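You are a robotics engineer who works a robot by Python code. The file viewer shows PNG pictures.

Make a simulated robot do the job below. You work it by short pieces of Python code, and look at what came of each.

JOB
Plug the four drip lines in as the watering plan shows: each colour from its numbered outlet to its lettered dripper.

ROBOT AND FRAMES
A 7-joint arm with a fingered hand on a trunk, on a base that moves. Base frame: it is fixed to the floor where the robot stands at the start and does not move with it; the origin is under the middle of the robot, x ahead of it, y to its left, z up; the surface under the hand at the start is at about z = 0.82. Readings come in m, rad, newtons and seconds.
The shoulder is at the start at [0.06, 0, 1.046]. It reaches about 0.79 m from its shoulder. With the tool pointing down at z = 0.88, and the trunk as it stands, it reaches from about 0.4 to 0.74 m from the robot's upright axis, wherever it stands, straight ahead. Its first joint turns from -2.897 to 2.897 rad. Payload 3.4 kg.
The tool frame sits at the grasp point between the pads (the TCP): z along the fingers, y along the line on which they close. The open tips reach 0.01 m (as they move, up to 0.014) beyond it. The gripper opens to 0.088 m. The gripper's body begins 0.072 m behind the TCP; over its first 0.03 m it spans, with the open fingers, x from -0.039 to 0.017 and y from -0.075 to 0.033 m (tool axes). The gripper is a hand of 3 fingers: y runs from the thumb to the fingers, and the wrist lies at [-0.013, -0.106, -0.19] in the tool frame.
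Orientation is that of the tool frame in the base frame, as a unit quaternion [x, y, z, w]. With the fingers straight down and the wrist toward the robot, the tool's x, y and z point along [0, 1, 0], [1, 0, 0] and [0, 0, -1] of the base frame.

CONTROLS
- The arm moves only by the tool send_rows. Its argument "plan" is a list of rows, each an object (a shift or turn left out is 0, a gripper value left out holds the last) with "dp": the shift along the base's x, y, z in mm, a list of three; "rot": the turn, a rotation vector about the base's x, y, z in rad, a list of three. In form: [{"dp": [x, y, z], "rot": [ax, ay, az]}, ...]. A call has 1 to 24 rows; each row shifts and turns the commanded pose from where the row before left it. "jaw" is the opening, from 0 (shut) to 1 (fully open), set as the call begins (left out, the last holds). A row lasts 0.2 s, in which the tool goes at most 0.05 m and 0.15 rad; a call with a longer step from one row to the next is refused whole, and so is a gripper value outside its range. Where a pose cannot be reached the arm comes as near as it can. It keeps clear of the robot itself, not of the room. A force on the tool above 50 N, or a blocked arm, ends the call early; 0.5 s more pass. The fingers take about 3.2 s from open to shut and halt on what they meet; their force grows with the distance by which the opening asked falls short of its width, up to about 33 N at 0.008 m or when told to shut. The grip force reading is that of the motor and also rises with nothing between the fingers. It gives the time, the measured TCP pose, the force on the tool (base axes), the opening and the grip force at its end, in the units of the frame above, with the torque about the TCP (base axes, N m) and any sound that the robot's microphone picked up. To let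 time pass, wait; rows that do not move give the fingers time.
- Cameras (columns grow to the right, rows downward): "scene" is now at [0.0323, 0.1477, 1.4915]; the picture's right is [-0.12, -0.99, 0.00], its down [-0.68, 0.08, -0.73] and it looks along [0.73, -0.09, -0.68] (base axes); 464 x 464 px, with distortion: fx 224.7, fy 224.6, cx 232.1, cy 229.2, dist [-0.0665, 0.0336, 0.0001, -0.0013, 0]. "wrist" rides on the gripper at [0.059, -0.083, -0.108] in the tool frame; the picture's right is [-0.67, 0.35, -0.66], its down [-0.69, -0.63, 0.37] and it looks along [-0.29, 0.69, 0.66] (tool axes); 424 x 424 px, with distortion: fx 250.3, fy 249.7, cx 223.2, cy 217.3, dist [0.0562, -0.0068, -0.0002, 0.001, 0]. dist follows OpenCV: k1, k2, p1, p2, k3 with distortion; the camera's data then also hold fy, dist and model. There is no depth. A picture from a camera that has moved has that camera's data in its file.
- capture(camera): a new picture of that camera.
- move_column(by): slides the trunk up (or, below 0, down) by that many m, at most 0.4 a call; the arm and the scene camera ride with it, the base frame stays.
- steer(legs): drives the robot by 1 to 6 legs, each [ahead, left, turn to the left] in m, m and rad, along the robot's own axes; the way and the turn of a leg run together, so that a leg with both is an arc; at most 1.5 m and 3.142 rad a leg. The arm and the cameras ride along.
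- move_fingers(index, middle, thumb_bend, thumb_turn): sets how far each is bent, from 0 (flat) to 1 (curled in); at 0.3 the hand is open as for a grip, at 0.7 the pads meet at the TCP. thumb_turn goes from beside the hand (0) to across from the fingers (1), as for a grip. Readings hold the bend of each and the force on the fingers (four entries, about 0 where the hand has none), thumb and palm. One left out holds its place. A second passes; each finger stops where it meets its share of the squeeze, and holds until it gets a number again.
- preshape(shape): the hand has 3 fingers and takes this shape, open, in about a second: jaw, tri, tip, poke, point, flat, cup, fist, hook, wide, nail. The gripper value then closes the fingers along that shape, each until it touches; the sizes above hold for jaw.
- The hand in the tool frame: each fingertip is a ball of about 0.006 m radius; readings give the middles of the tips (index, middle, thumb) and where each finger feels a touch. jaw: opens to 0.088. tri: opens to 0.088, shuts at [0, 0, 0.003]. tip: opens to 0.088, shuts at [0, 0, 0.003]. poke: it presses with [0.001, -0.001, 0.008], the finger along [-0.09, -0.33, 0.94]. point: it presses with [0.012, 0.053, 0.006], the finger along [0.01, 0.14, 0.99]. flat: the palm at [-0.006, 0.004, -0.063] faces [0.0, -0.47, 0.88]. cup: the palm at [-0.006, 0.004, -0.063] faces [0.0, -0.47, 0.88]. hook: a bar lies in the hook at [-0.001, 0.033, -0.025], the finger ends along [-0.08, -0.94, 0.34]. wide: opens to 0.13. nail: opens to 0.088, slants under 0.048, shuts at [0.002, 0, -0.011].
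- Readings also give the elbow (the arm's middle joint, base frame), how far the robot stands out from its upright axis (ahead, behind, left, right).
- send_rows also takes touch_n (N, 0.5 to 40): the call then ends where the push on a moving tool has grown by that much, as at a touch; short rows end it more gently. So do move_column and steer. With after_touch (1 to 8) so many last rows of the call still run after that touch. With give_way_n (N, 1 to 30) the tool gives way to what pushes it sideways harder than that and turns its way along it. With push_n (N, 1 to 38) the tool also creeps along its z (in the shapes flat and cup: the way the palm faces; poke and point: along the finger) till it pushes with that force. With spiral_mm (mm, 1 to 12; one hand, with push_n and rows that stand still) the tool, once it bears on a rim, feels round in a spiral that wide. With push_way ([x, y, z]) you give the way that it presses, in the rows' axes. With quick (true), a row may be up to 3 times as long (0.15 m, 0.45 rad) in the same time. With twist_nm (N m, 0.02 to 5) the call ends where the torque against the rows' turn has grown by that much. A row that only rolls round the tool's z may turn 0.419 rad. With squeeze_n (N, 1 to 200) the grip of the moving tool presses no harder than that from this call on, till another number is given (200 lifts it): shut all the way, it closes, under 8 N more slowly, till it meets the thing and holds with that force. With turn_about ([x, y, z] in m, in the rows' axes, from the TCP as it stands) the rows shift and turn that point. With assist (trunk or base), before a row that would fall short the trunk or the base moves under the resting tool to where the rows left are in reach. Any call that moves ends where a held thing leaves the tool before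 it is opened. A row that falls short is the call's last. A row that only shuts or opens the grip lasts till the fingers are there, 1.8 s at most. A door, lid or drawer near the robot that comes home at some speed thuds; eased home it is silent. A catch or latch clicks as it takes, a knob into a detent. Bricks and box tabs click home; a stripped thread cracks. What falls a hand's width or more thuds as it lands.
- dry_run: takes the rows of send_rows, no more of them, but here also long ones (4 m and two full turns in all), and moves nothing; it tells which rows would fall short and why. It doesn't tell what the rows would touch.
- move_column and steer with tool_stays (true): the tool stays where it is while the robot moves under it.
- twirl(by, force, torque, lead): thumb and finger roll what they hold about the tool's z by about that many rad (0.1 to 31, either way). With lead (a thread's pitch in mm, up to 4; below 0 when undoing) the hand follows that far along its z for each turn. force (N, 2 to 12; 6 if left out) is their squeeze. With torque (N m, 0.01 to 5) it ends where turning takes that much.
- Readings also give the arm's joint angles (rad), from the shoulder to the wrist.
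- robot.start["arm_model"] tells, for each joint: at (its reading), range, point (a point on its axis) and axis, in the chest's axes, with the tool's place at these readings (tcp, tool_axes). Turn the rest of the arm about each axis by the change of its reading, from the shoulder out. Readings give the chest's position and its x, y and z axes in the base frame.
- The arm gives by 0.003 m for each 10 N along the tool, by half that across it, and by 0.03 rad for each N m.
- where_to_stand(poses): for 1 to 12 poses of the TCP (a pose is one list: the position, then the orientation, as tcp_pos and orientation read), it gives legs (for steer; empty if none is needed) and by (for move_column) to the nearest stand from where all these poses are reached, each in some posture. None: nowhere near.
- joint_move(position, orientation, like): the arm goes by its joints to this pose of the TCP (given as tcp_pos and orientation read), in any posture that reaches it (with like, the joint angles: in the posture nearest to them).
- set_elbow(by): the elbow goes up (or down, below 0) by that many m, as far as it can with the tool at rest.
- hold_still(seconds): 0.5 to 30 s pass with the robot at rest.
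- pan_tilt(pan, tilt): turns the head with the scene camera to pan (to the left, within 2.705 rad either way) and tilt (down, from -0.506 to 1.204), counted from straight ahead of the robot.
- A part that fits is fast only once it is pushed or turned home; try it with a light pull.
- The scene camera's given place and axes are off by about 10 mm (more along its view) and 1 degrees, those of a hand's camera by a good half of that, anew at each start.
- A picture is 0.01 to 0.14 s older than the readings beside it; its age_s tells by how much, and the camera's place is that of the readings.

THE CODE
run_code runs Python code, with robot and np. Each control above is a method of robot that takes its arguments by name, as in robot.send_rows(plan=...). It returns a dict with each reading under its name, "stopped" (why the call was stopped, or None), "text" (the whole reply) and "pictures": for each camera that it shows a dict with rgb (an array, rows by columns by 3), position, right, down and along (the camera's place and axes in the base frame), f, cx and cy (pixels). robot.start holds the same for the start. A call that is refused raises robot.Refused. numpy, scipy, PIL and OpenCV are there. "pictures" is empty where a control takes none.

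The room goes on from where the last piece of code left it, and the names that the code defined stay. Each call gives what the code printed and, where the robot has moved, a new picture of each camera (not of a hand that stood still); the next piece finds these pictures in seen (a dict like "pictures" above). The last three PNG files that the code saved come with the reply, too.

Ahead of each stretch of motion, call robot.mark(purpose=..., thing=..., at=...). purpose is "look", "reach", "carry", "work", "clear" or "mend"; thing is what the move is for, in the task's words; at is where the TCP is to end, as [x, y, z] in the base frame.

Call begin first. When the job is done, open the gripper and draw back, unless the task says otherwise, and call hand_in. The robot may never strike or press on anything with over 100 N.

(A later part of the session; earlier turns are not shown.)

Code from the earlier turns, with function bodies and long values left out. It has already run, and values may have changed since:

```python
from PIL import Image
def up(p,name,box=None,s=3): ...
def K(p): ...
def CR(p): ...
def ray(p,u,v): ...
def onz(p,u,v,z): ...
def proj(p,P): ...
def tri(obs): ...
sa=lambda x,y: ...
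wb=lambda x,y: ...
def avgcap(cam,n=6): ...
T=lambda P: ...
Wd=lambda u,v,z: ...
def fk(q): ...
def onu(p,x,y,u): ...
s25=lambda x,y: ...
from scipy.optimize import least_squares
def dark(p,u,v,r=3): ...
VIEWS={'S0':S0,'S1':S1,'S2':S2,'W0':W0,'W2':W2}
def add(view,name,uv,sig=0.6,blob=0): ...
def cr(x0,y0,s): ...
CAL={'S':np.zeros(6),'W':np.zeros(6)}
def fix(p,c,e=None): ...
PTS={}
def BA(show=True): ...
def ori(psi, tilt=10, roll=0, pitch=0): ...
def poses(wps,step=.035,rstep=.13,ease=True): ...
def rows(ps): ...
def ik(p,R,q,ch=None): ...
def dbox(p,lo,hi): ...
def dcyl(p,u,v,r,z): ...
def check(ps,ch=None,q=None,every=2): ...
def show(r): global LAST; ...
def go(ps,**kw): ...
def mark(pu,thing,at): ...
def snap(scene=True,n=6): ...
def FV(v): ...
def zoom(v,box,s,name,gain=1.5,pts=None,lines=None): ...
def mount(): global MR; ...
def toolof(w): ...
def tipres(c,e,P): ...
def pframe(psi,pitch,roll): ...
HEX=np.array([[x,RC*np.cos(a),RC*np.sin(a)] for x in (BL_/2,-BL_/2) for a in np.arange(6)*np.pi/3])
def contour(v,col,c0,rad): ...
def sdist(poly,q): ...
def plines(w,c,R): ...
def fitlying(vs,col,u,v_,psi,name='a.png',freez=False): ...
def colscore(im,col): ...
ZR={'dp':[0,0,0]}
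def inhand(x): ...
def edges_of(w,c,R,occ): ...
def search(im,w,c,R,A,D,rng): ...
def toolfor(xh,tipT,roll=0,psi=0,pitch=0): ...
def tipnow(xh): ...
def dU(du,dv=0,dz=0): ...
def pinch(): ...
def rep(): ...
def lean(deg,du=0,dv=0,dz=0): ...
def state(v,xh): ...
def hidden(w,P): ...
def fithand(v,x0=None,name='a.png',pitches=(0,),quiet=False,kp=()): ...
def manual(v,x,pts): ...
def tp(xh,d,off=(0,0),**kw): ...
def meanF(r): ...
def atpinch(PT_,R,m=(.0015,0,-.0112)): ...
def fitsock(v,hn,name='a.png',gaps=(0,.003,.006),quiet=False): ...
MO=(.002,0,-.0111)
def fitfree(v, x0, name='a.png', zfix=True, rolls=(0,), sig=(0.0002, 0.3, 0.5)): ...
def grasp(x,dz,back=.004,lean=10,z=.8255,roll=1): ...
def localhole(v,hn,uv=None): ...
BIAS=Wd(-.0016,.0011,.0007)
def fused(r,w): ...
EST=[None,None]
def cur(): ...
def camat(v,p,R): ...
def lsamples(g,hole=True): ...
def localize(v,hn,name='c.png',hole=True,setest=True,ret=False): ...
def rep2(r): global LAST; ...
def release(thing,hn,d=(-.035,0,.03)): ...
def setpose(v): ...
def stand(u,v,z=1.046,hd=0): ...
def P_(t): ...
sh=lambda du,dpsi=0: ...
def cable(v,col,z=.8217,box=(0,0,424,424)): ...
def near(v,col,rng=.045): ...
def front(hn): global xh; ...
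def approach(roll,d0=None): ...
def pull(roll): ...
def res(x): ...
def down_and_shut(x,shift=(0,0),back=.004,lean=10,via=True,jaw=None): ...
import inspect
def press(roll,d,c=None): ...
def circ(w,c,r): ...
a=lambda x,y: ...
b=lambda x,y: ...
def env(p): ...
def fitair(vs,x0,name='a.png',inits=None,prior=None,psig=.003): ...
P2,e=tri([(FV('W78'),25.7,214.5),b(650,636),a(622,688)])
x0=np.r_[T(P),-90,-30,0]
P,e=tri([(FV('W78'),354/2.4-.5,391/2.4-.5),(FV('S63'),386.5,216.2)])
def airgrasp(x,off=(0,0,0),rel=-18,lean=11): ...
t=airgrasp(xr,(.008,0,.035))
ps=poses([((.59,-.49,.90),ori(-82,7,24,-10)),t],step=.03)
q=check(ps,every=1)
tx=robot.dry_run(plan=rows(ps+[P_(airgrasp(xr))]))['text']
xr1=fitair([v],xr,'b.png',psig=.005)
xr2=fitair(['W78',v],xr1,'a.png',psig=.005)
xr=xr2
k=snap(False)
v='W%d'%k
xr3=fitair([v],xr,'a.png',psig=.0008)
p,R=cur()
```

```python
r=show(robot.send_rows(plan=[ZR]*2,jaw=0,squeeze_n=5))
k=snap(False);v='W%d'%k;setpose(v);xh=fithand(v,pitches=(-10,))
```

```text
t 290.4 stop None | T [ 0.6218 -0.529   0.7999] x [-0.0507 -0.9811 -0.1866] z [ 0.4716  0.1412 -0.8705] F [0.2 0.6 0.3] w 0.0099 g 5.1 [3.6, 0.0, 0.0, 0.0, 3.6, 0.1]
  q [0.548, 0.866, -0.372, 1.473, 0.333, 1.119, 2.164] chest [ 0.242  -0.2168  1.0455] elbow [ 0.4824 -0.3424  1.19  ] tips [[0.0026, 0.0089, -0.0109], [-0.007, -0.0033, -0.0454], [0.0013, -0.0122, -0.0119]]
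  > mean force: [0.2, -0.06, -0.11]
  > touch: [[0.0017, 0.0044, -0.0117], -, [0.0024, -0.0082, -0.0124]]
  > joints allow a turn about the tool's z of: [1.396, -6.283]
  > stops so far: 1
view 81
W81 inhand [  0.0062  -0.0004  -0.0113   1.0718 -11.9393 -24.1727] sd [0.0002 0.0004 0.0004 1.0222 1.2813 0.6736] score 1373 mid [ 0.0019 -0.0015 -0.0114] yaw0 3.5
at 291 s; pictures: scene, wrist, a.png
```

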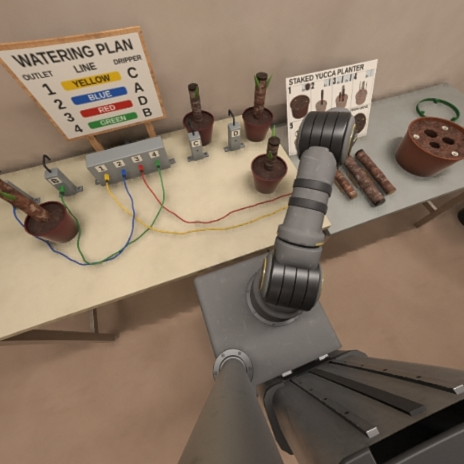

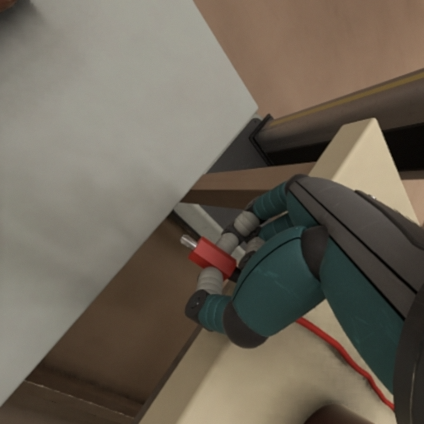

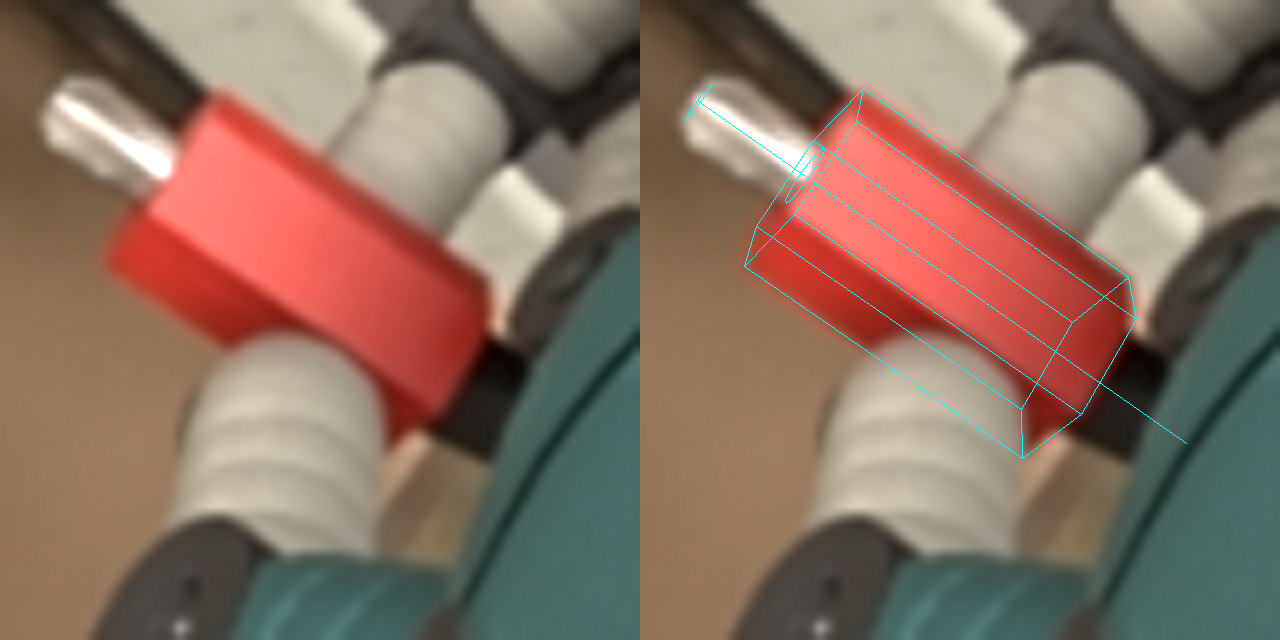

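```python
h=T(PTS['D']);ROLL=16
xe=xh.copy();xe[4]=-10
tf=toolfor(xe,h+[-.048,0,.002],ROLL)
wps=[((.615,-.525,.85),ori(-88,12,27,-3)),((.595,-.47,.95),ori(-90,12,25,18)),((.585,-.37,1.025),ori(-80,12,24,25)),((.625,-.275,1.04),ori(-50,12,20,20)),((.715,-.245,.97),ori(-25,12,18,10)),((.785,-.275,.885),ori(-12,11,16,2)),tf]
ps=poses(wps,step=.035);q=check(ps,every=2);print(len(ps));
print(robot.dry_run(plan=rows(ps[1::2]+ps[-1:]))['text'])
check([tp(xe,d,roll=ROLL) for d in (-.03,-.01,.014)],every=1,q=q)
```

```text
0 [ 0.622 -0.53   0.808] [ 0.5   0.82 -0.4   1.53  0.3   1.07  2.2 ] err 0.000 clr 0.084 ('fl', 'pot1')
2 [ 0.615 -0.525  0.85 ] [ 0.25  0.62 -0.55  1.76  0.13  0.89  2.42] err 0.000 clr 0.068 ('wr', 'cane1')
4 [ 0.602 -0.497  0.912] [-0.12  0.39 -0.76  1.97 -0.17  0.86  2.77] err 0.000 clr 0.040 ('fl', 'cane1')
6 [ 0.592 -0.455  0.967] [-0.85  0.28 -1.32  2.11 -0.34  0.95  3.  ] err 0.000 clr 0.049 ('fl', 'cane1')
8 [ 0.586 -0.401  1.011] [-1.6   0.37 -1.93  2.19 -0.3   1.06  2.98] err 0.000 clr 0.060 ('thumb', 'cane1')
10 [ 0.589 -0.342  1.031] [-1.9   0.53 -2.09  2.24 -0.2   1.12  2.84] err 0.000 clr 0.079 ('thumb', 'cane1')
12 [ 0.612 -0.29   1.039] [-2.05  0.53 -2.11  2.2  -0.17  1.13  2.69] err 0.000 clr 0.092 ('fing', 'cane1')
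14 [ 0.648 -0.262  1.029] [-2.03  0.38 -2.01  2.13 -0.24  1.09  2.58] err 0.000 clr 0.075 ('fing', 'cane1')
16 [ 0.699 -0.246  0.985] [-1.4   0.31 -1.37  2.01 -0.22  0.95  2.39] err 0.000 clr 0.058 ('fing', 'cane1')
18 [ 0.747 -0.251  0.935] [-0.91  0.52 -0.99  1.84 -0.01  0.85  2.05] err 0.000 clr 0.044 ('fing', 'pot1')
20 [ 0.786 -0.276  0.884] [-0.59  0.72 -0.78  1.64  0.12  0.82  1.78] err 0.000 clr 0.033 ('fing', 'pot1')
22 [ 0.798 -0.314  0.859] [-0.38  0.78 -0.67  1.56  0.14  0.75  1.49] err 0.000 clr 0.022 ('palm', 'pot1')
23
every row is in reach
fingertips at the last pose, as now bent (base frame): [[0.832, -0.222, 0.867], [0.816, -0.222, 0.901], [0.829, -0.203, 0.873]]
0 [ 0.816 -0.314  0.857] [-0.35  0.84 -0.65  1.46  0.15  0.79  1.49] err 0.000 clr 0.035 ('cam', 'D')
1 [ 0.836 -0.314  0.857] [-0.31  0.91 -0.63  1.33  0.17  0.85  1.5 ] err 0.000 clr 0.025 ('fing', 'D')
2 [ 0.86  -0.314  0.857] [-0.25  1.   -0.62  1.16  0.18  0.92  1.5 ] err 0.000 clr 0.001 ('fing', 'D')
at 291 s; pictures: scene, wrist
```

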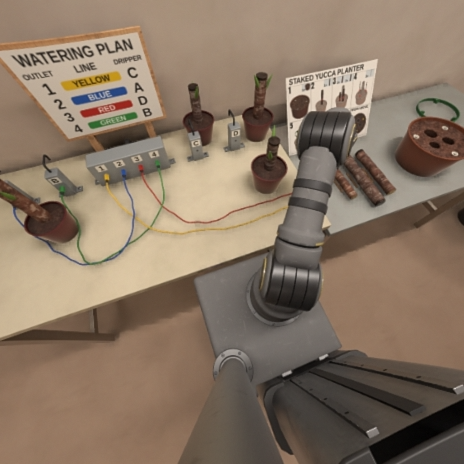

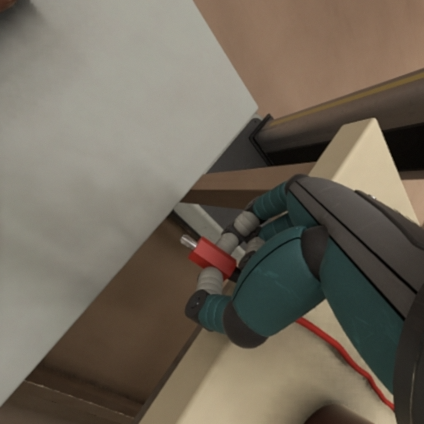

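```python
wps=[((.615,-.525,.85),ori(-86,12,27,-8)),((.597,-.47,.95),ori(-80,12,23,4)),((.592,-.37,1.02),ori(-68,12,13,8)),((.637,-.275,1.03),ori(-46,12,12,8)),((.72,-.245,.965),ori(-25,12,14,6)),((.785,-.275,.885),ori(-12,11,16,2)),tf]
ps=poses(wps,step=.033);q=check(ps,every=2);print(len(ps));
print(robot.dry_run(plan=rows(ps))['text'])
```

```text
0 [ 0.621 -0.529  0.813] [ 0.5   0.81 -0.4   1.53  0.3   1.08  2.2 ] err 0.000 clr 0.086 ('fl', 'pot1')
2 [ 0.611 -0.52   0.87 ] [ 0.27  0.57 -0.54  1.75  0.11  0.97  2.35] err 0.000 clr 0.076 ('palm', 'pot1')
4 [ 0.6   -0.488  0.927] [ 0.04  0.33 -0.64  1.91 -0.12  1.    2.52] err 0.000 clr 0.060 ('fl', 'cane1')
6 [ 0.595 -0.445  0.975] [-0.17  0.12 -0.65  1.99 -0.36  1.14  2.71] err 0.000 clr 0.060 ('palm', 'cane1')
8 [ 0.592 -0.392  1.013] [-0.3  -0.02 -0.56  2.02 -0.49  1.35  2.83] err 0.000 clr 0.052 ('thumb', 'cane1')
10 [ 0.601 -0.33   1.026] [-0.42 -0.09 -0.44  2.05 -0.52  1.43  2.86] err 0.000 clr 0.067 ('thumb', 'cane1')
12 [ 0.635 -0.276  1.03 ] [-0.5  -0.03 -0.37  1.98 -0.52  1.42  2.79] err 0.000 clr 0.074 ('fing', 'cane1')
14 [ 0.684 -0.252  1.   ] [-0.5   0.12 -0.36  1.91 -0.49  1.24  2.62] err 0.000 clr 0.058 ('fing', 'cane1')
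16 [ 0.73  -0.246  0.955] [-0.44  0.3  -0.36  1.84 -0.44  1.04  2.43] err 0.000 clr 0.061 ('fing', 'pot1')
18 [ 0.77  -0.262  0.907] [-0.31  0.5  -0.32  1.7  -0.36  0.9   2.2 ] err 0.000 clr 0.033 ('fing', 'pot1')
20 [ 0.795 -0.3    0.866] [-0.13  0.65 -0.26  1.59 -0.31  0.79  1.88] err 0.000 clr 0.030 ('palm', 'pot1')
21 [ 0.798 -0.314  0.859] [-0.07  0.68 -0.23  1.56 -0.31  0.76  1.78] err 0.000 clr 0.022 ('palm', 'pot1')
22
every row is in reach
fingertips at the last pose, as now bent (base frame): [[0.832, -0.222, 0.866], [0.816, -0.221, 0.901], [0.829, -0.202, 0.873]]
at 291 s; pictures: scene, wrist
```

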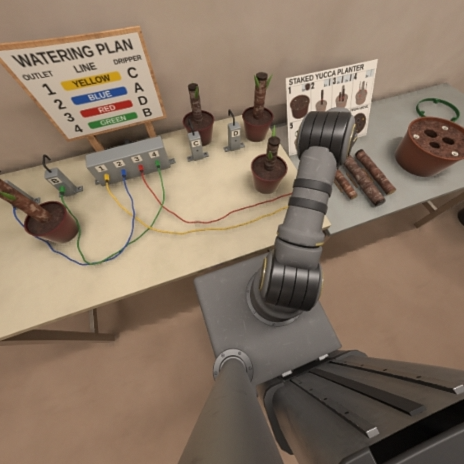

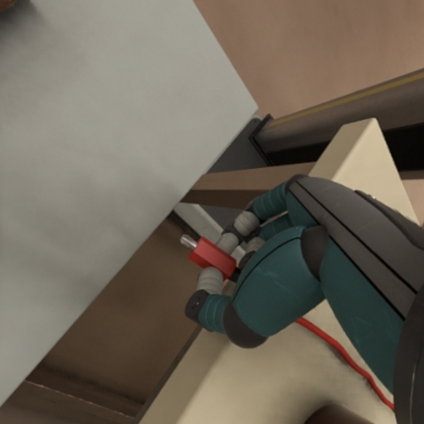

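```python
mark('carry','red line plug to dripper D',tf[0])
r=show(robot.send_rows(plan=[ZR,ZR]+[{'dp':[0,0,6]}],jaw=0,squeeze_n=14))
assert not r['stopped'] and r['finger forces'][0]>3
r=go(poses(wps[:4]+[((.735,-.248,.945),ori(-23,12,14,5))],step=.033))
k=snap();v='W%d'%k;localize(v,'D',None);setpose(v);xh=fithand(v,x0=xh);state(v,xh);zoom('S%d'%k,(60,70,380,290),3.8,'b.png',1.2);zoom(v,(0,0,424,424),2.2,'c.png',1.3);
```

```text
t 291.6 stop None | T [ 0.6218 -0.5278  0.8056] x [-0.0507 -0.9811 -0.1866] z [ 0.4716  0.1412 -0.8705] F [-0.5  0.5 -0.6] w 0.0073 g 14.3 [11.8, 0.0, 0.0, 0.0, 11.6, 0.1]
  q [0.546, 0.853, -0.375, 1.475, 0.33, 1.131, 2.164] chest [ 0.242  -0.2168  1.0455] elbow [ 0.4846 -0.3411  1.195 ] tips [[0.0029, 0.0094, -0.0099], [-0.0069, -0.0024, -0.0491], [0.0023, -0.0106, -0.0123]]
  > touch: [[0.0031, 0.0061, -0.0108], -, [0.0017, -0.0073, -0.012]]
  > joints allow a turn about the tool's z of: [1.396, -6.283]
  > stops so far: 1
t 296.1 stop None | T [ 0.7348 -0.2461  0.9474] x [ 0.8599 -0.4217  0.2876] z [ 0.3614  0.105  -0.9265] F [ 0.3 -1.  -0.1] w 0.0073 g 14.2 [11.8, 0.0, 0.1, 0.0, 11.8, 0.1]
  q [-0.394, 0.337, -0.309, 1.813, -0.447, 1.031, 2.429] chest [ 0.242  -0.216   1.0455] elbow [ 0.4127 -0.1839  1.2803] tips [[0.0029, 0.0094, -0.0099], [-0.0069, -0.0024, -0.0491], [0.0032, -0.0113, -0.012]]
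  > touch: [[0.0031, 0.006, -0.0114], -, [0.0028, -0.0072, -0.0125]]
  > joints allow a turn about the tool's z of: [1.92, -1.222]
  > stops so far: 1
view 82
W82 D corr mm [-1.7  1.1 -0.5] rot [0.0002 0.0009 0.0001] rms px 0.09 sd [0.36 0.31 0.52]
W82 inhand [  0.0066  -0.0001  -0.0111   1.239  -13.0015 -22.3401] sd [0.0003 0.0004 0.0005 1.1839 1.4295 0.7609] score 1166 mid [ 0.003  -0.0007 -0.011 ] yaw0 -0.8
  tip-hole [-0.1156  0.0598  0.0911] centre-hole [-0.135   0.0676  0.0896] yaw,pitch [-21.1   4.3]
at 296 s; pictures: scene, wrist, a.png, b.png, c.png
```

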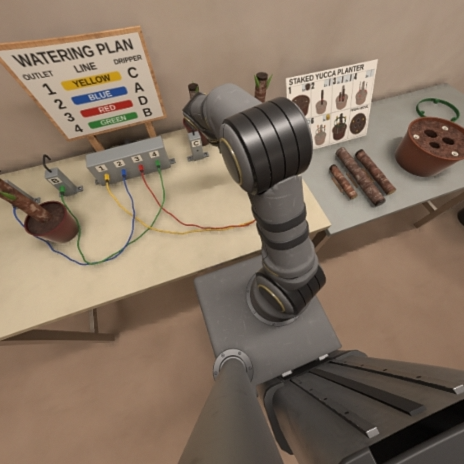

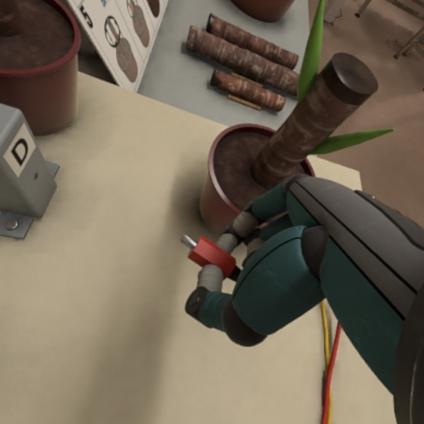

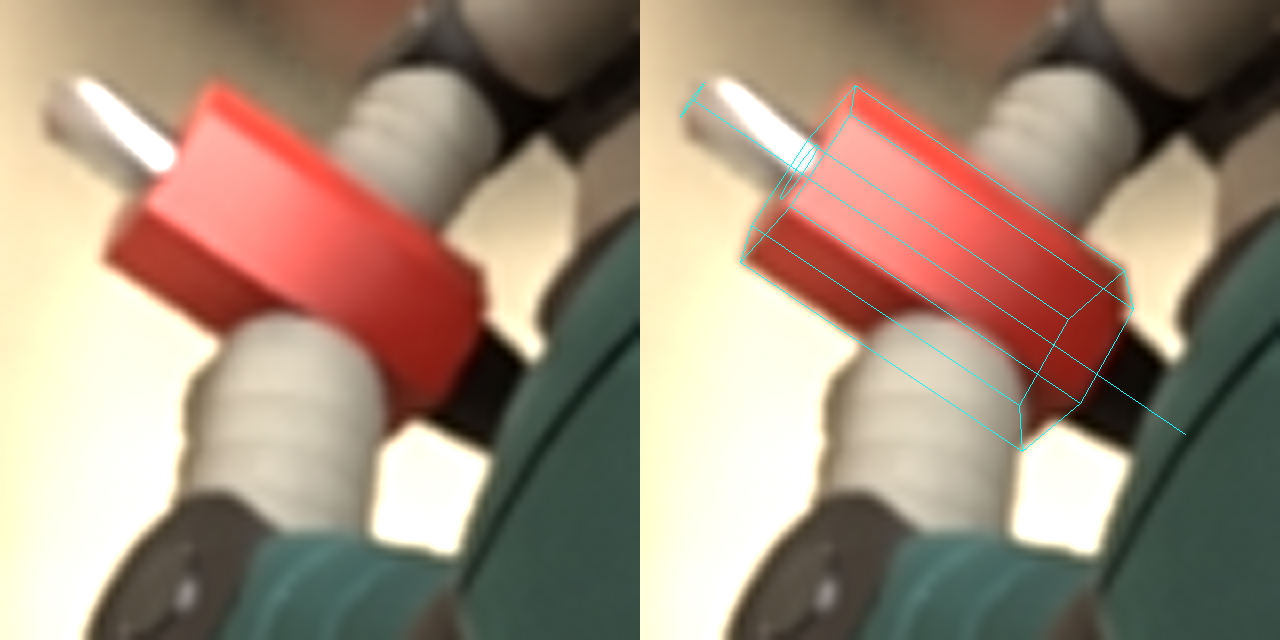

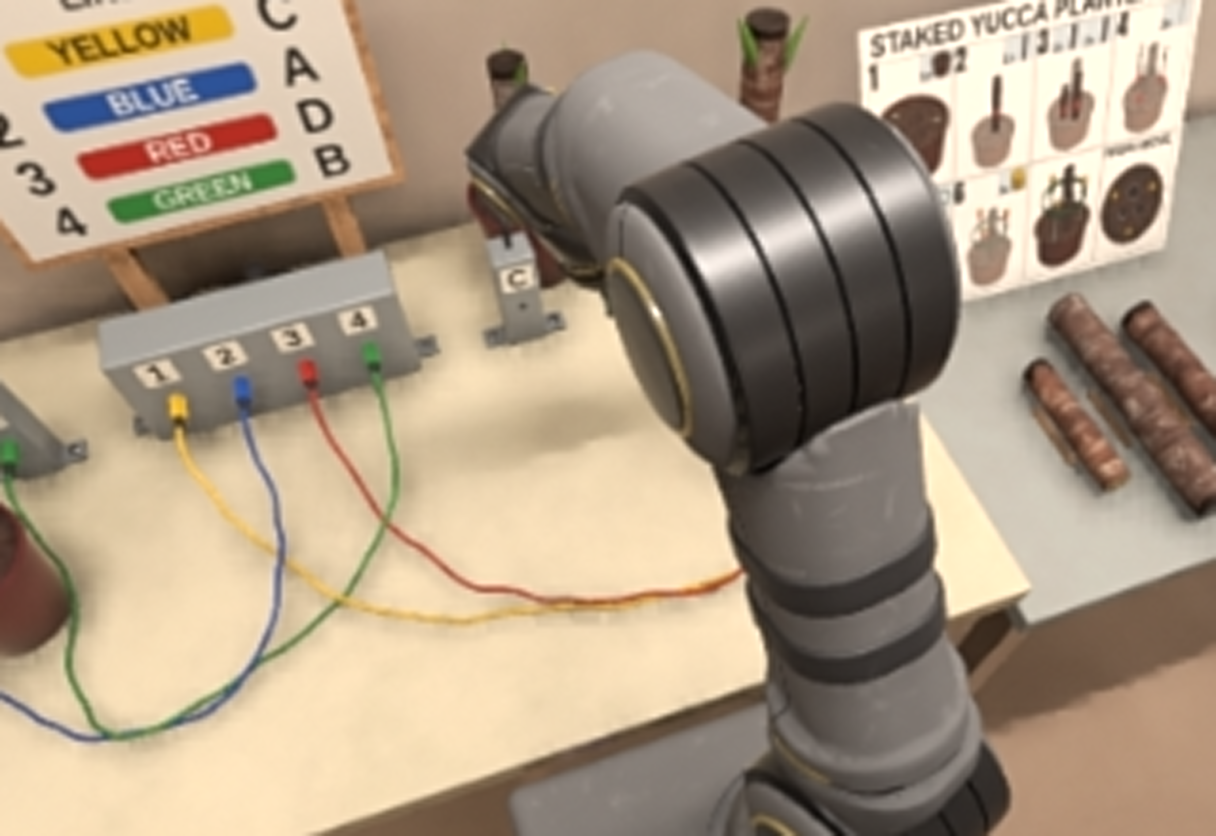

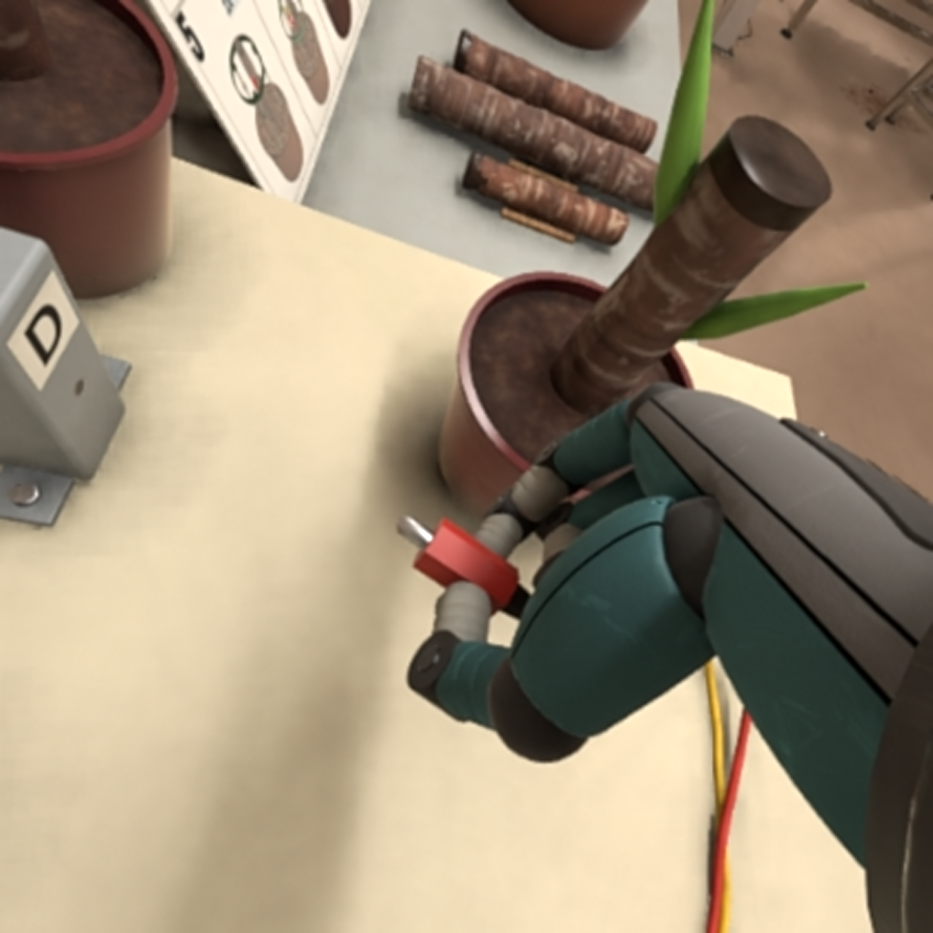

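```python
tf=toolfor(xh,h+[-.043,0,.001],ROLL)
ps=poses([((.79,-.277,.887),ori(-11,12,16,2)),tf],step=.022);check(ps,every=1)
r=go(ps);v=front('D')
```

```text
0 [ 0.742 -0.247  0.939] [-0.38  0.36 -0.31  1.8  -0.44  1.01  2.4 ] err 0.000 clr 0.050 ('fing', 'pot1')
1 [ 0.756 -0.252  0.927] [-0.34  0.42 -0.3   1.75 -0.42  0.96  2.33] err 0.000 clr 0.043 ('fing', 'pot1')
2 [ 0.769 -0.258  0.914] [-0.3   0.48 -0.29  1.71 -0.4   0.92  2.26] err 0.000 clr 0.038 ('fing', 'pot1')
3 [ 0.781 -0.267  0.9  ] [-0.25  0.53 -0.27  1.67 -0.38  0.88  2.18] err 0.000 clr 0.035 ('fing', 'pot1')
4 [ 0.79  -0.277  0.887] [-0.2   0.58 -0.25  1.64 -0.36  0.83  2.09] err 0.000 clr 0.036 ('fing', 'pot1')
5 [ 0.797 -0.29   0.874] [-0.14  0.62 -0.24  1.62 -0.36  0.78  1.99] err 0.000 clr 0.037 ('fing', 'pot1')
6 [ 0.802 -0.306  0.863] [-0.08  0.66 -0.22  1.6  -0.35  0.74  1.9 ] err 0.000 clr 0.027 ('palm', 'pot1')
7 [ 0.803 -0.314  0.858] [-0.05  0.67 -0.21  1.59 -0.35  0.71  1.85] err 0.000 clr 0.022 ('palm', 'pot1')
t 298.2 stop None | T [ 0.8025 -0.3138  0.8571] x [ 0.9738 -0.0874  0.2101] z [ 0.2261  0.2656 -0.9372] F [ 0.5 -0.3 -0.3] w 0.0073 g 14.2 [11.6, 0.0, 0.0, 0.0, 11.7, 0.0]
  q [-0.056, 0.672, -0.213, 1.59, -0.349, 0.712, 1.85] chest [ 0.2422 -0.2163  1.0455] elbow [ 0.4905 -0.211   1.231 ] tips [[0.0029, 0.0094, -0.0099], [-0.0069, -0.0024, -0.0491], [0.0032, -0.0113, -0.012]]
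  > touch: [[0.0038, 0.0057, -0.0107], -, [0.0032, -0.0071, -0.0124]]
  > joints allow a turn about the tool's z of: [1.396, -3.665]
  > stops so far: 1
view 83
W83 D corr mm [-2.  -0.1  2.7] rot [ 0.     -0.0003 -0.0007] rms px 0.31 sd [0.21 0.18 0.62]
W83 inhand [  0.0066   0.0002  -0.0109  -0.7777 -12.6498 -22.3239] sd [0.0002 0.0004 0.0004 0.6323 0.8165 1.013 ] score 1064 mid [ 0.003  -0.0007 -0.011 ] yaw0 -0.8
  tip-hole [-0.0443 -0.0019  0.0023] centre-hole [-0.0653 -0.0011  0.0024] yaw,pitch [-2.3 -0.3]
at 298 s; pictures: scene, wrist, c.png, a.png, b.png
```

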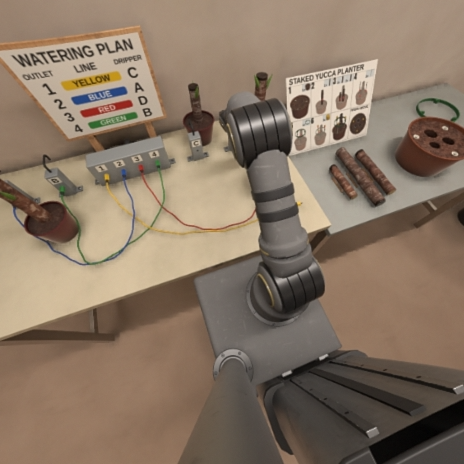

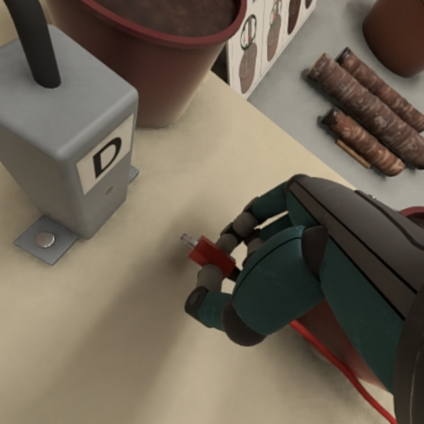

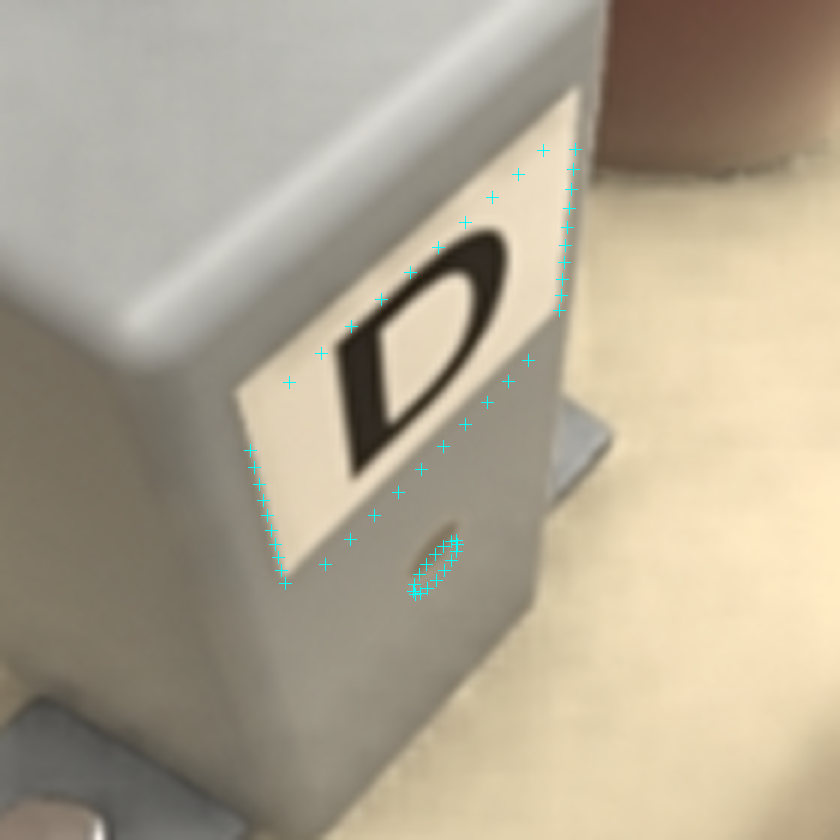

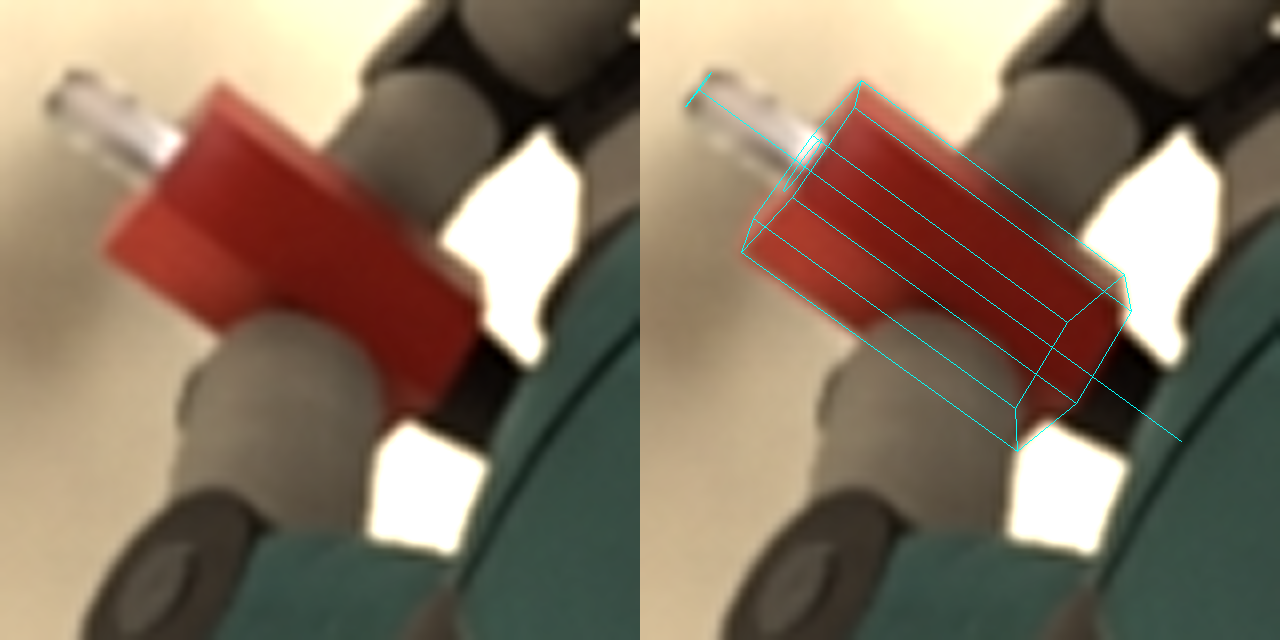

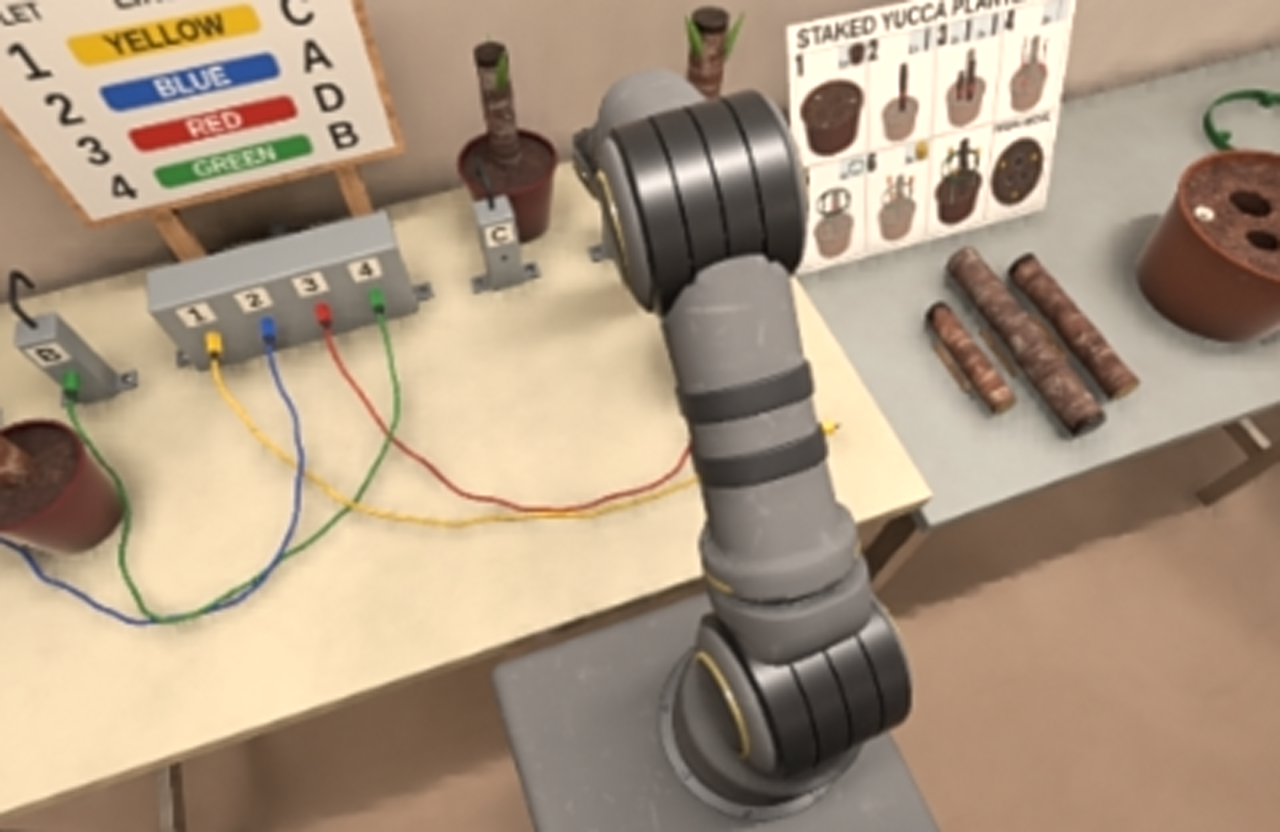

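```python
PTS['D']=PTS['D']+Wd(.0022,-.0012,.0003)
for it in range(3):
    cs=[]
    for vv in('W82','W83'):
        p,R=localize(vv,'D',None,setest=False);cs.append(p-fused(VIEWS[vv]['r'],VIEWS[vv])[0])
    print(T(PTS['D']))
    break
print(T(VIEWS['W82']['position']),T(toolof(VIEWS['W82'])[0]),T(np.array(VIEWS['W82']['r']['tcp_pos'])-BIAS))
EST[:]=[None,None]
k=snap(False);v='W%d'%k
for it in range(3):
    p,R=localize(v,'D','c.png',setest=False);c=p-fused(VIEWS[v]['r'],VIEWS[v])[0];PTS['D']=PTS['D']-c*.5
print(T(PTS['D']));h=T(PTS['D'])
localize(v,'D','c.png');setpose(v);xh=fithand(v,x0=xh);state(v,xh)
```

```text
W82 D corr mm [ 0.8 -0.2  0.5] rot [-0.0001 -0.0003  0.0001] rms px 0.07 sd [0.32 0.28 0.47]
W83 D corr mm [ 0.6 -0.7 -0.5] rot [-0.0002  0.0003  0.0004] rms px 0.14 sd [0.14 0.14 0.34]
[ 0.8735 -0.3187  0.8687]
[ 0.7765 -0.2077  1.0829] [ 0.7346 -0.2461  0.9458] [ 0.7364 -0.2472  0.9467]
view 84
W84 D corr mm [-0.2 -0.9  0.3] rot [-0.0001  0.0002 -0.    ] rms px 0.10 sd [0.13 0.14 0.32]
W84 D corr mm [-0.1 -0.5  0.1] rot [-0.0002  0.0002  0.    ] rms px 0.10 sd [0.13 0.14 0.31]
W84 D corr mm [-0.  -0.2  0.1] rot [-0.0002  0.0002  0.0001] rms px 0.10 sd [0.13 0.14 0.31]
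[ 0.8737 -0.3179  0.8684]
W84 D corr mm [-0.  -0.1  0. ] rot [-0.0002  0.0003  0.0001] rms px 0.10 sd [0.13 0.14 0.31]
W84 inhand [  0.0065   0.0002  -0.0109  -0.7605 -12.6371 -22.4914] sd [0.0002 0.0004 0.0004 0.6252 0.8077 0.9947] score 1073 mid [ 0.003  -0.0007 -0.011 ] yaw0 -0.8
  tip-hole [-0.0447 -0.0016 -0.0005] centre-hole [-0.0657 -0.0008 -0.0004] yaw,pitch [-2.2 -0.3]
at 298 s; pictures: c.png, a.png
```

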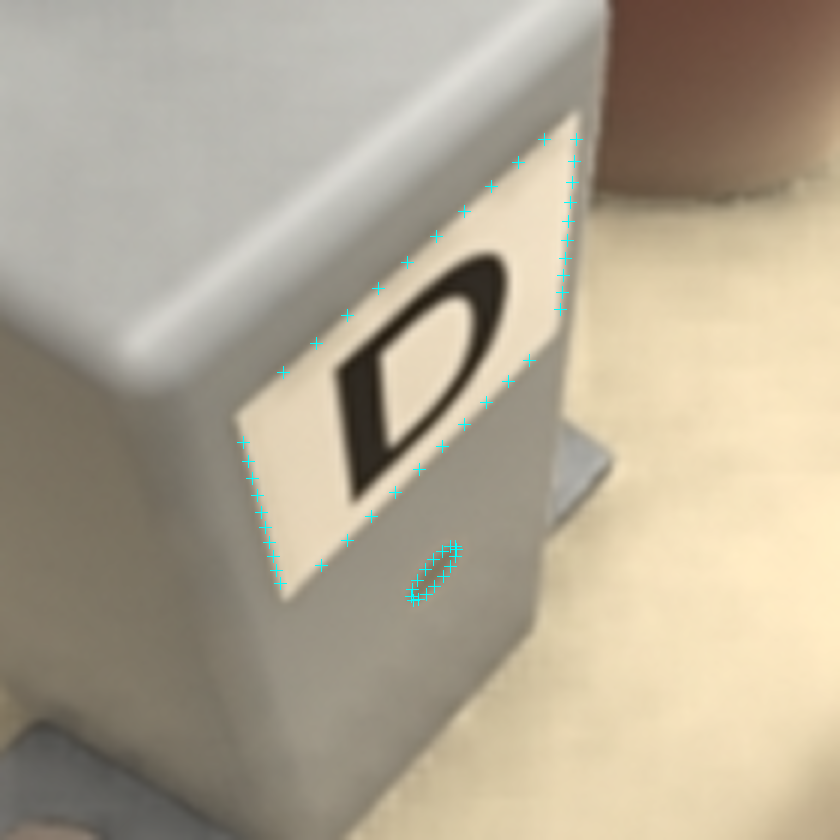

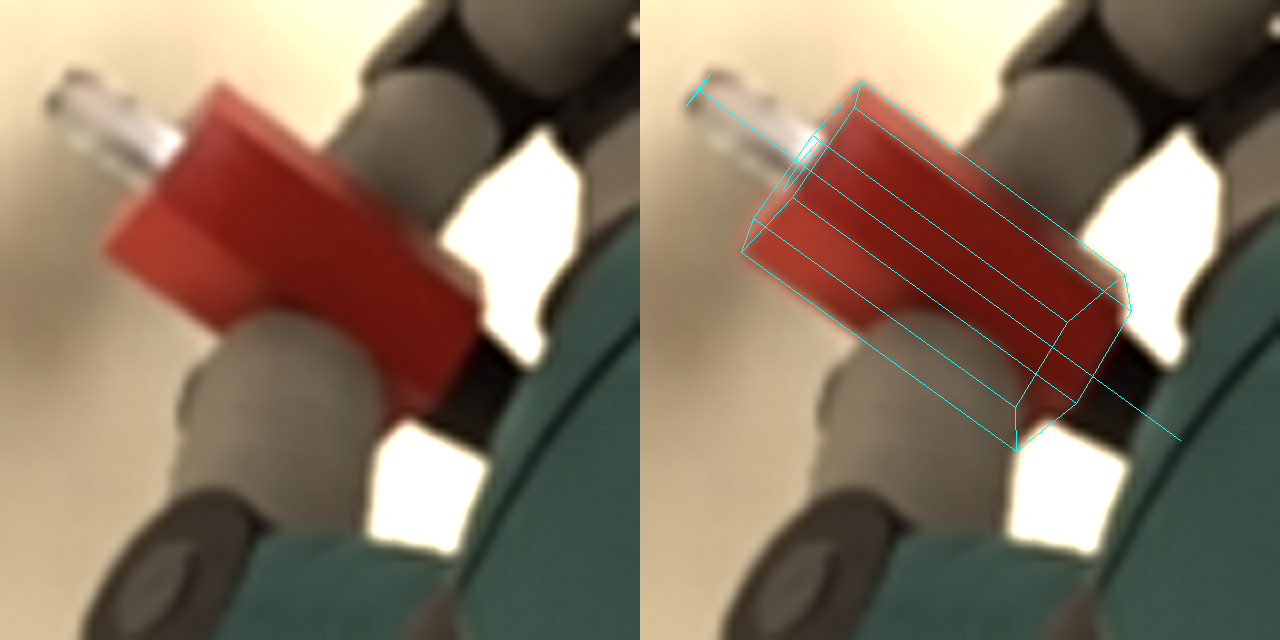

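```python
mark('work','red line plug into dripper D',toolfor(xh,h+[.009,0,0],ROLL)[0])
d,F,M=approach(ROLL)
k=snap(False);v='W%d'%k;setpose(v);xh2=fithand(v,x0=xh);state(v,xh2)
w=FV(v);p,Rt=toolof(VIEWS[v]);c,Rh=inhand(xh)
zoom(v,(60,130,280,350),5,'b.png',1.5,pts=proj(w,np.array([PTS['D'],Wd(*(h+[.018,-.032,-.0423])),Wd(*(h+[.018,.032,-.0423]))])),lines=plines(w,p+Rt@c,Rt@Rh))
```

```text
t 299.8 tip [-0.8 -0.  -0.1] pinch [-24.8   1.9  -0.1] F [ 0.  -0.4 -0.7] M [ 0.03  -0.046 -0.038] ff [12.7, 0.0, 0.0, 0.0, 12.7, 0.1] tips [0.004, 0.0079, -0.0103] [0.0032, -0.0113, -0.012] ['touch: [[0.0028, 0.0047, -0.0116], -, [0.0029, -0.0087, -0.0111]]', 'stops so far: 1']
view 85
W85 inhand [  0.0068  -0.0008  -0.0115  -1.1831 -11.8993 -23.1392] sd [0.0003 0.0004 0.0005 1.1231 1.2732 1.2103] score 833 mid [ 0.0036 -0.0015 -0.0112] yaw0 2.4
  tip-hole [-0.0007  0.0005  0.001 ] centre-hole [-0.0217  0.0007  0.0006] yaw,pitch [-0.5  0.8]
at 300 s; pictures: scene, wrist, a.png, b.png
```

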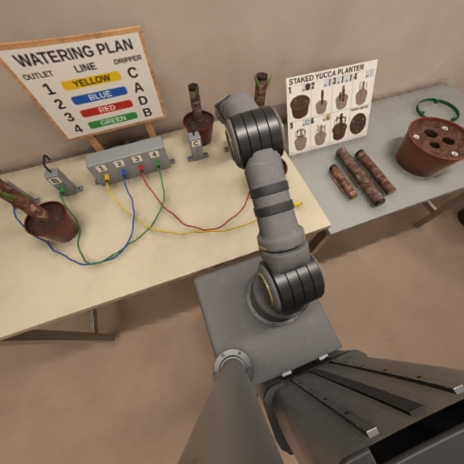

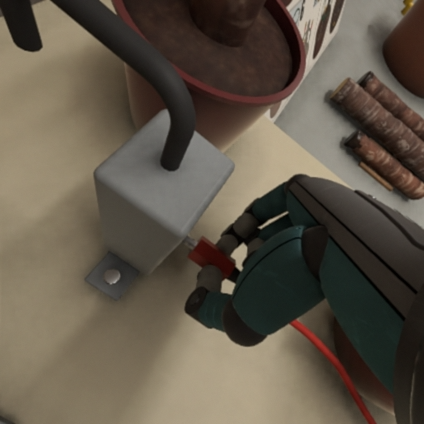

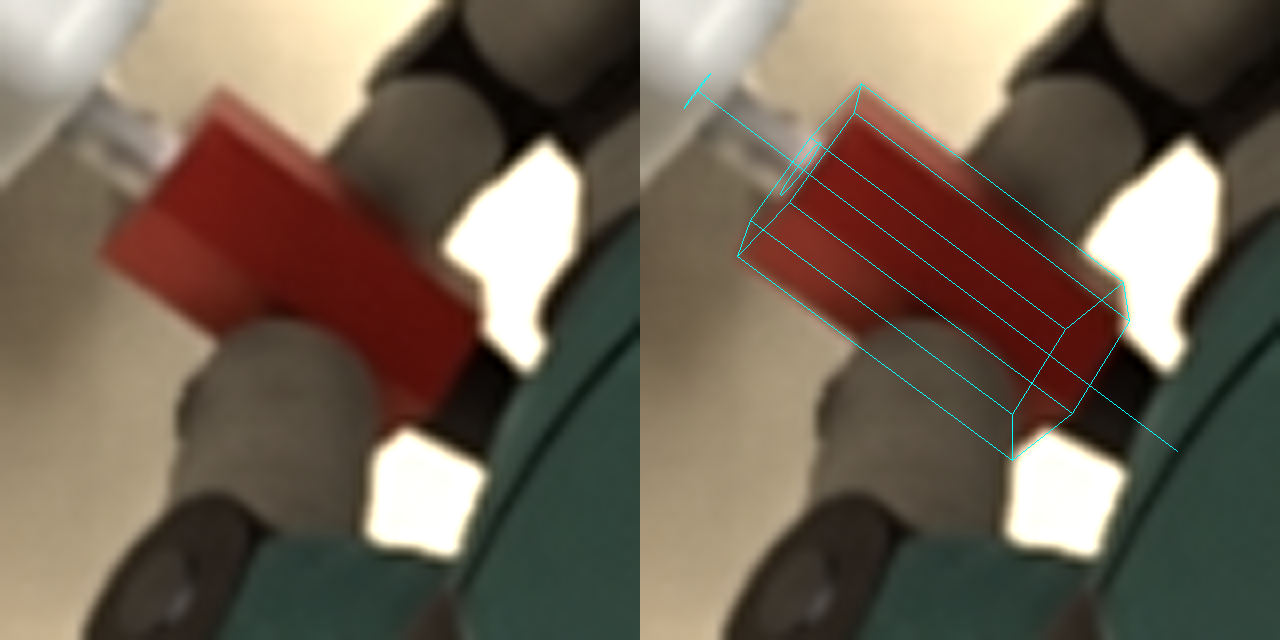

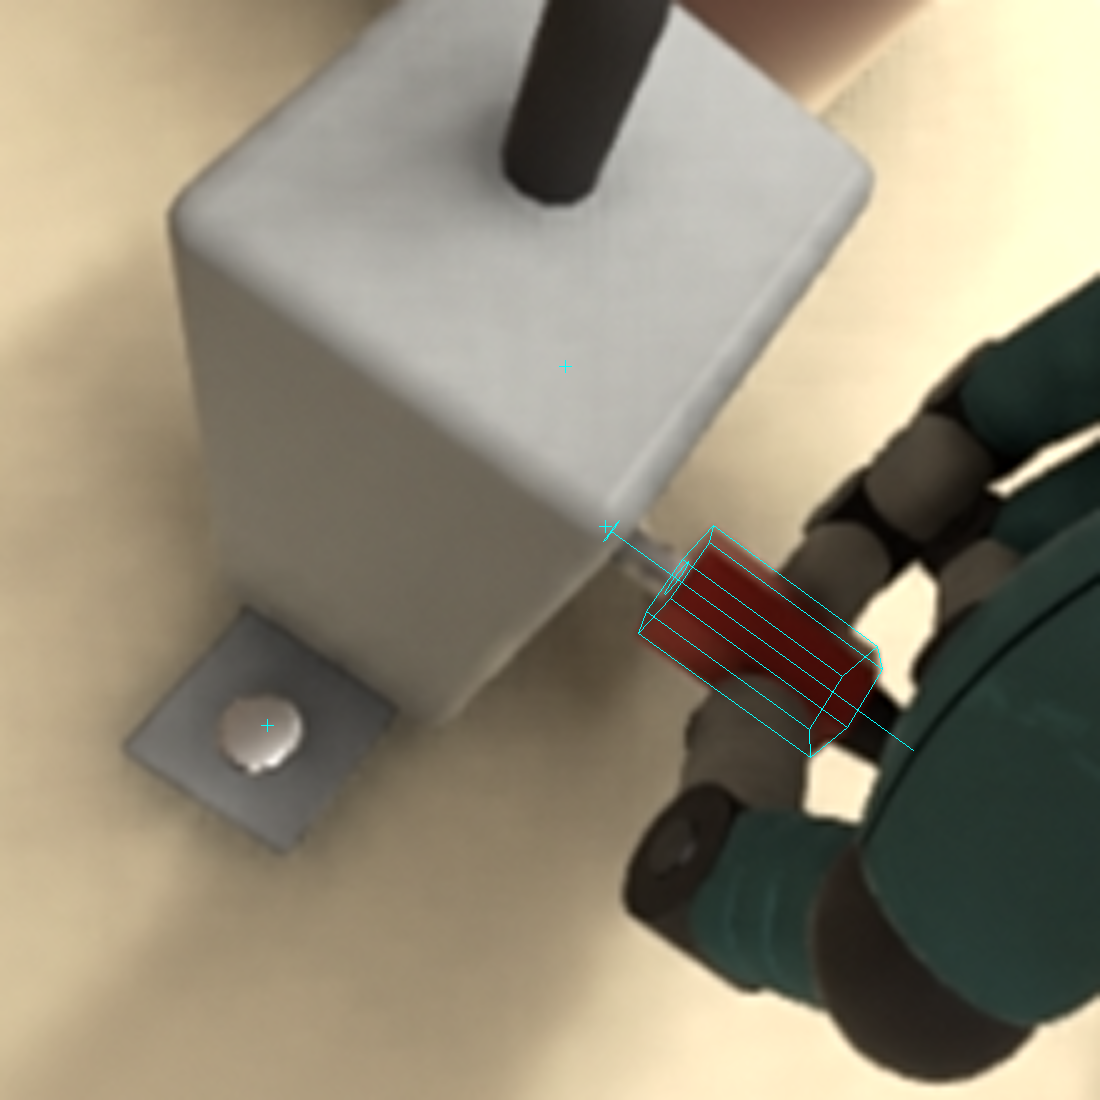

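```python
def press(roll,d,c=None,f=2.0):
    ts=np.array([np.cos(np.radians(roll)),np.sin(np.radians(roll))])
    c=-np.clip(d[1:]*1000,-1.5,1.5)*.5 if c is None else np.array(c)
    d,F,M=rep2(robot.send_rows(plan=[dU(1.2,*c),dU(1.5),dU(1.5+(-d[0]*1000-2)*.6)]+[ZR]*2))
    if F[0]<-4.5 or np.hypot(*F[1:])>2.5: print('resistance at the mouth');return False
    ff=ts*f+[0,-1.0]
    r=robot.send_rows(plan=[dU(1.6,*(ff/4))]*4+[ZR]*2);d,F,M=rep2(r)
    for i in range(4):
        if 'snap' in r['text']:return True
        if F[0]<-15.5 or r['stopped']:return False
        c=np.clip(np.array([-M[2],M[1]])/.035*.6,-1.5,1.5)+ts*.3;du=3.4 if np.hypot(*M[1:])<.06 else 1.5
        r=robot.send_rows(plan=[dU(du/3,*(c/3))]*3+[ZR]*2);d,F,M=rep2(r)
    return 'snap' in r['text']
ok=press(ROLL,d,(.2,-.2),1.5);print(ok)
if ok: F=pull(ROLL)
k=snap(False);v='W%d'%k;setpose(v);zoom(v,(130,170,290,330),6,'b.png',1.6)
```

```text
t 301.0 tip [ 1.2 -0.2 -0.1] pinch [-23.2   1.6  -0.4] F [-2.3 -0.1 -0.4] M [0.026 0.004 0.02 ] ff [13.1, 0.0, 0.0, 0.1, 12.7, 0.0] tips [0.004, 0.0079, -0.0103] [0.0021, -0.011, -0.0116] ['touch: [[0.0032, 0.0043, -0.0107], -, [0.0021, -0.0082, -0.0109]]', 'stops so far: 1']
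t 302.3 tip [ 4.7  0.5 -1.6] pinch [-19.8   2.4  -1.9] F [-7.1 -0.8 -0.9] M [ 0.006 -0.01   0.036] ff [13.4, 0.0, 0.1, 0.0, 12.3, 0.0] tips [0.004, 0.0079, -0.0103] [0.0021, -0.011, -0.0116] ['touch: [[0.0026, 0.0059, -0.0108], -, [0.0027, -0.0076, -0.0106]]', 'stops so far: 1']
t 303.4 tip [ 6.4 -0.9 -0.6] pinch [-19.2   0.5  -1.2] F [-10.9  -0.9  -1.1] M [ 0.043  0.002 -0.002] ff [13.4, 0.1, 0.0, 0.0, 12.4, 0.0] tips [0.003, 0.0089, -0.0099] [0.0008, -0.0109, -0.0122] ['touch: [[0.0033, 0.0059, -0.0115], -, [0.0011, -0.0072, -0.0108]]', 'stops so far: 1']
t 304.5 tip [11.5  0.5 -0.1] pinch [-14.1   1.8  -0.7] F [-10.9  -2.2   0.2] M [-0.03  0.02  0.01] ff [13.9, 0.0, 0.0, 0.0, 12.1, 0.0] tips [0.003, 0.0089, -0.0099] [0.0008, -0.0109, -0.0122] ['touch: [[0.0036, 0.006, -0.0111], -, [0.0011, -0.0072, -0.0121]]', 'heard: snap', 'stops so far: 1']
True
t 305.8 tip [7.6 0.  0. ] pinch [-17.1   1.8  -0.1] F [ 2.1 -0.7  0. ] M [-0.016 -0.002  0.018] ff [12.9, 0.1, 0.0, 0.1, 12.1, 0.1] tips [0.0032, 0.0082, -0.0101] [0.0025, -0.0115, -0.0121] ['touch: [[0.0027, 0.0051, -0.0112], -, [0.0029, -0.0086, -0.0113]]', 'stops so far: 1']
view 86
at 306 s; pictures: scene, wrist, b.png
```

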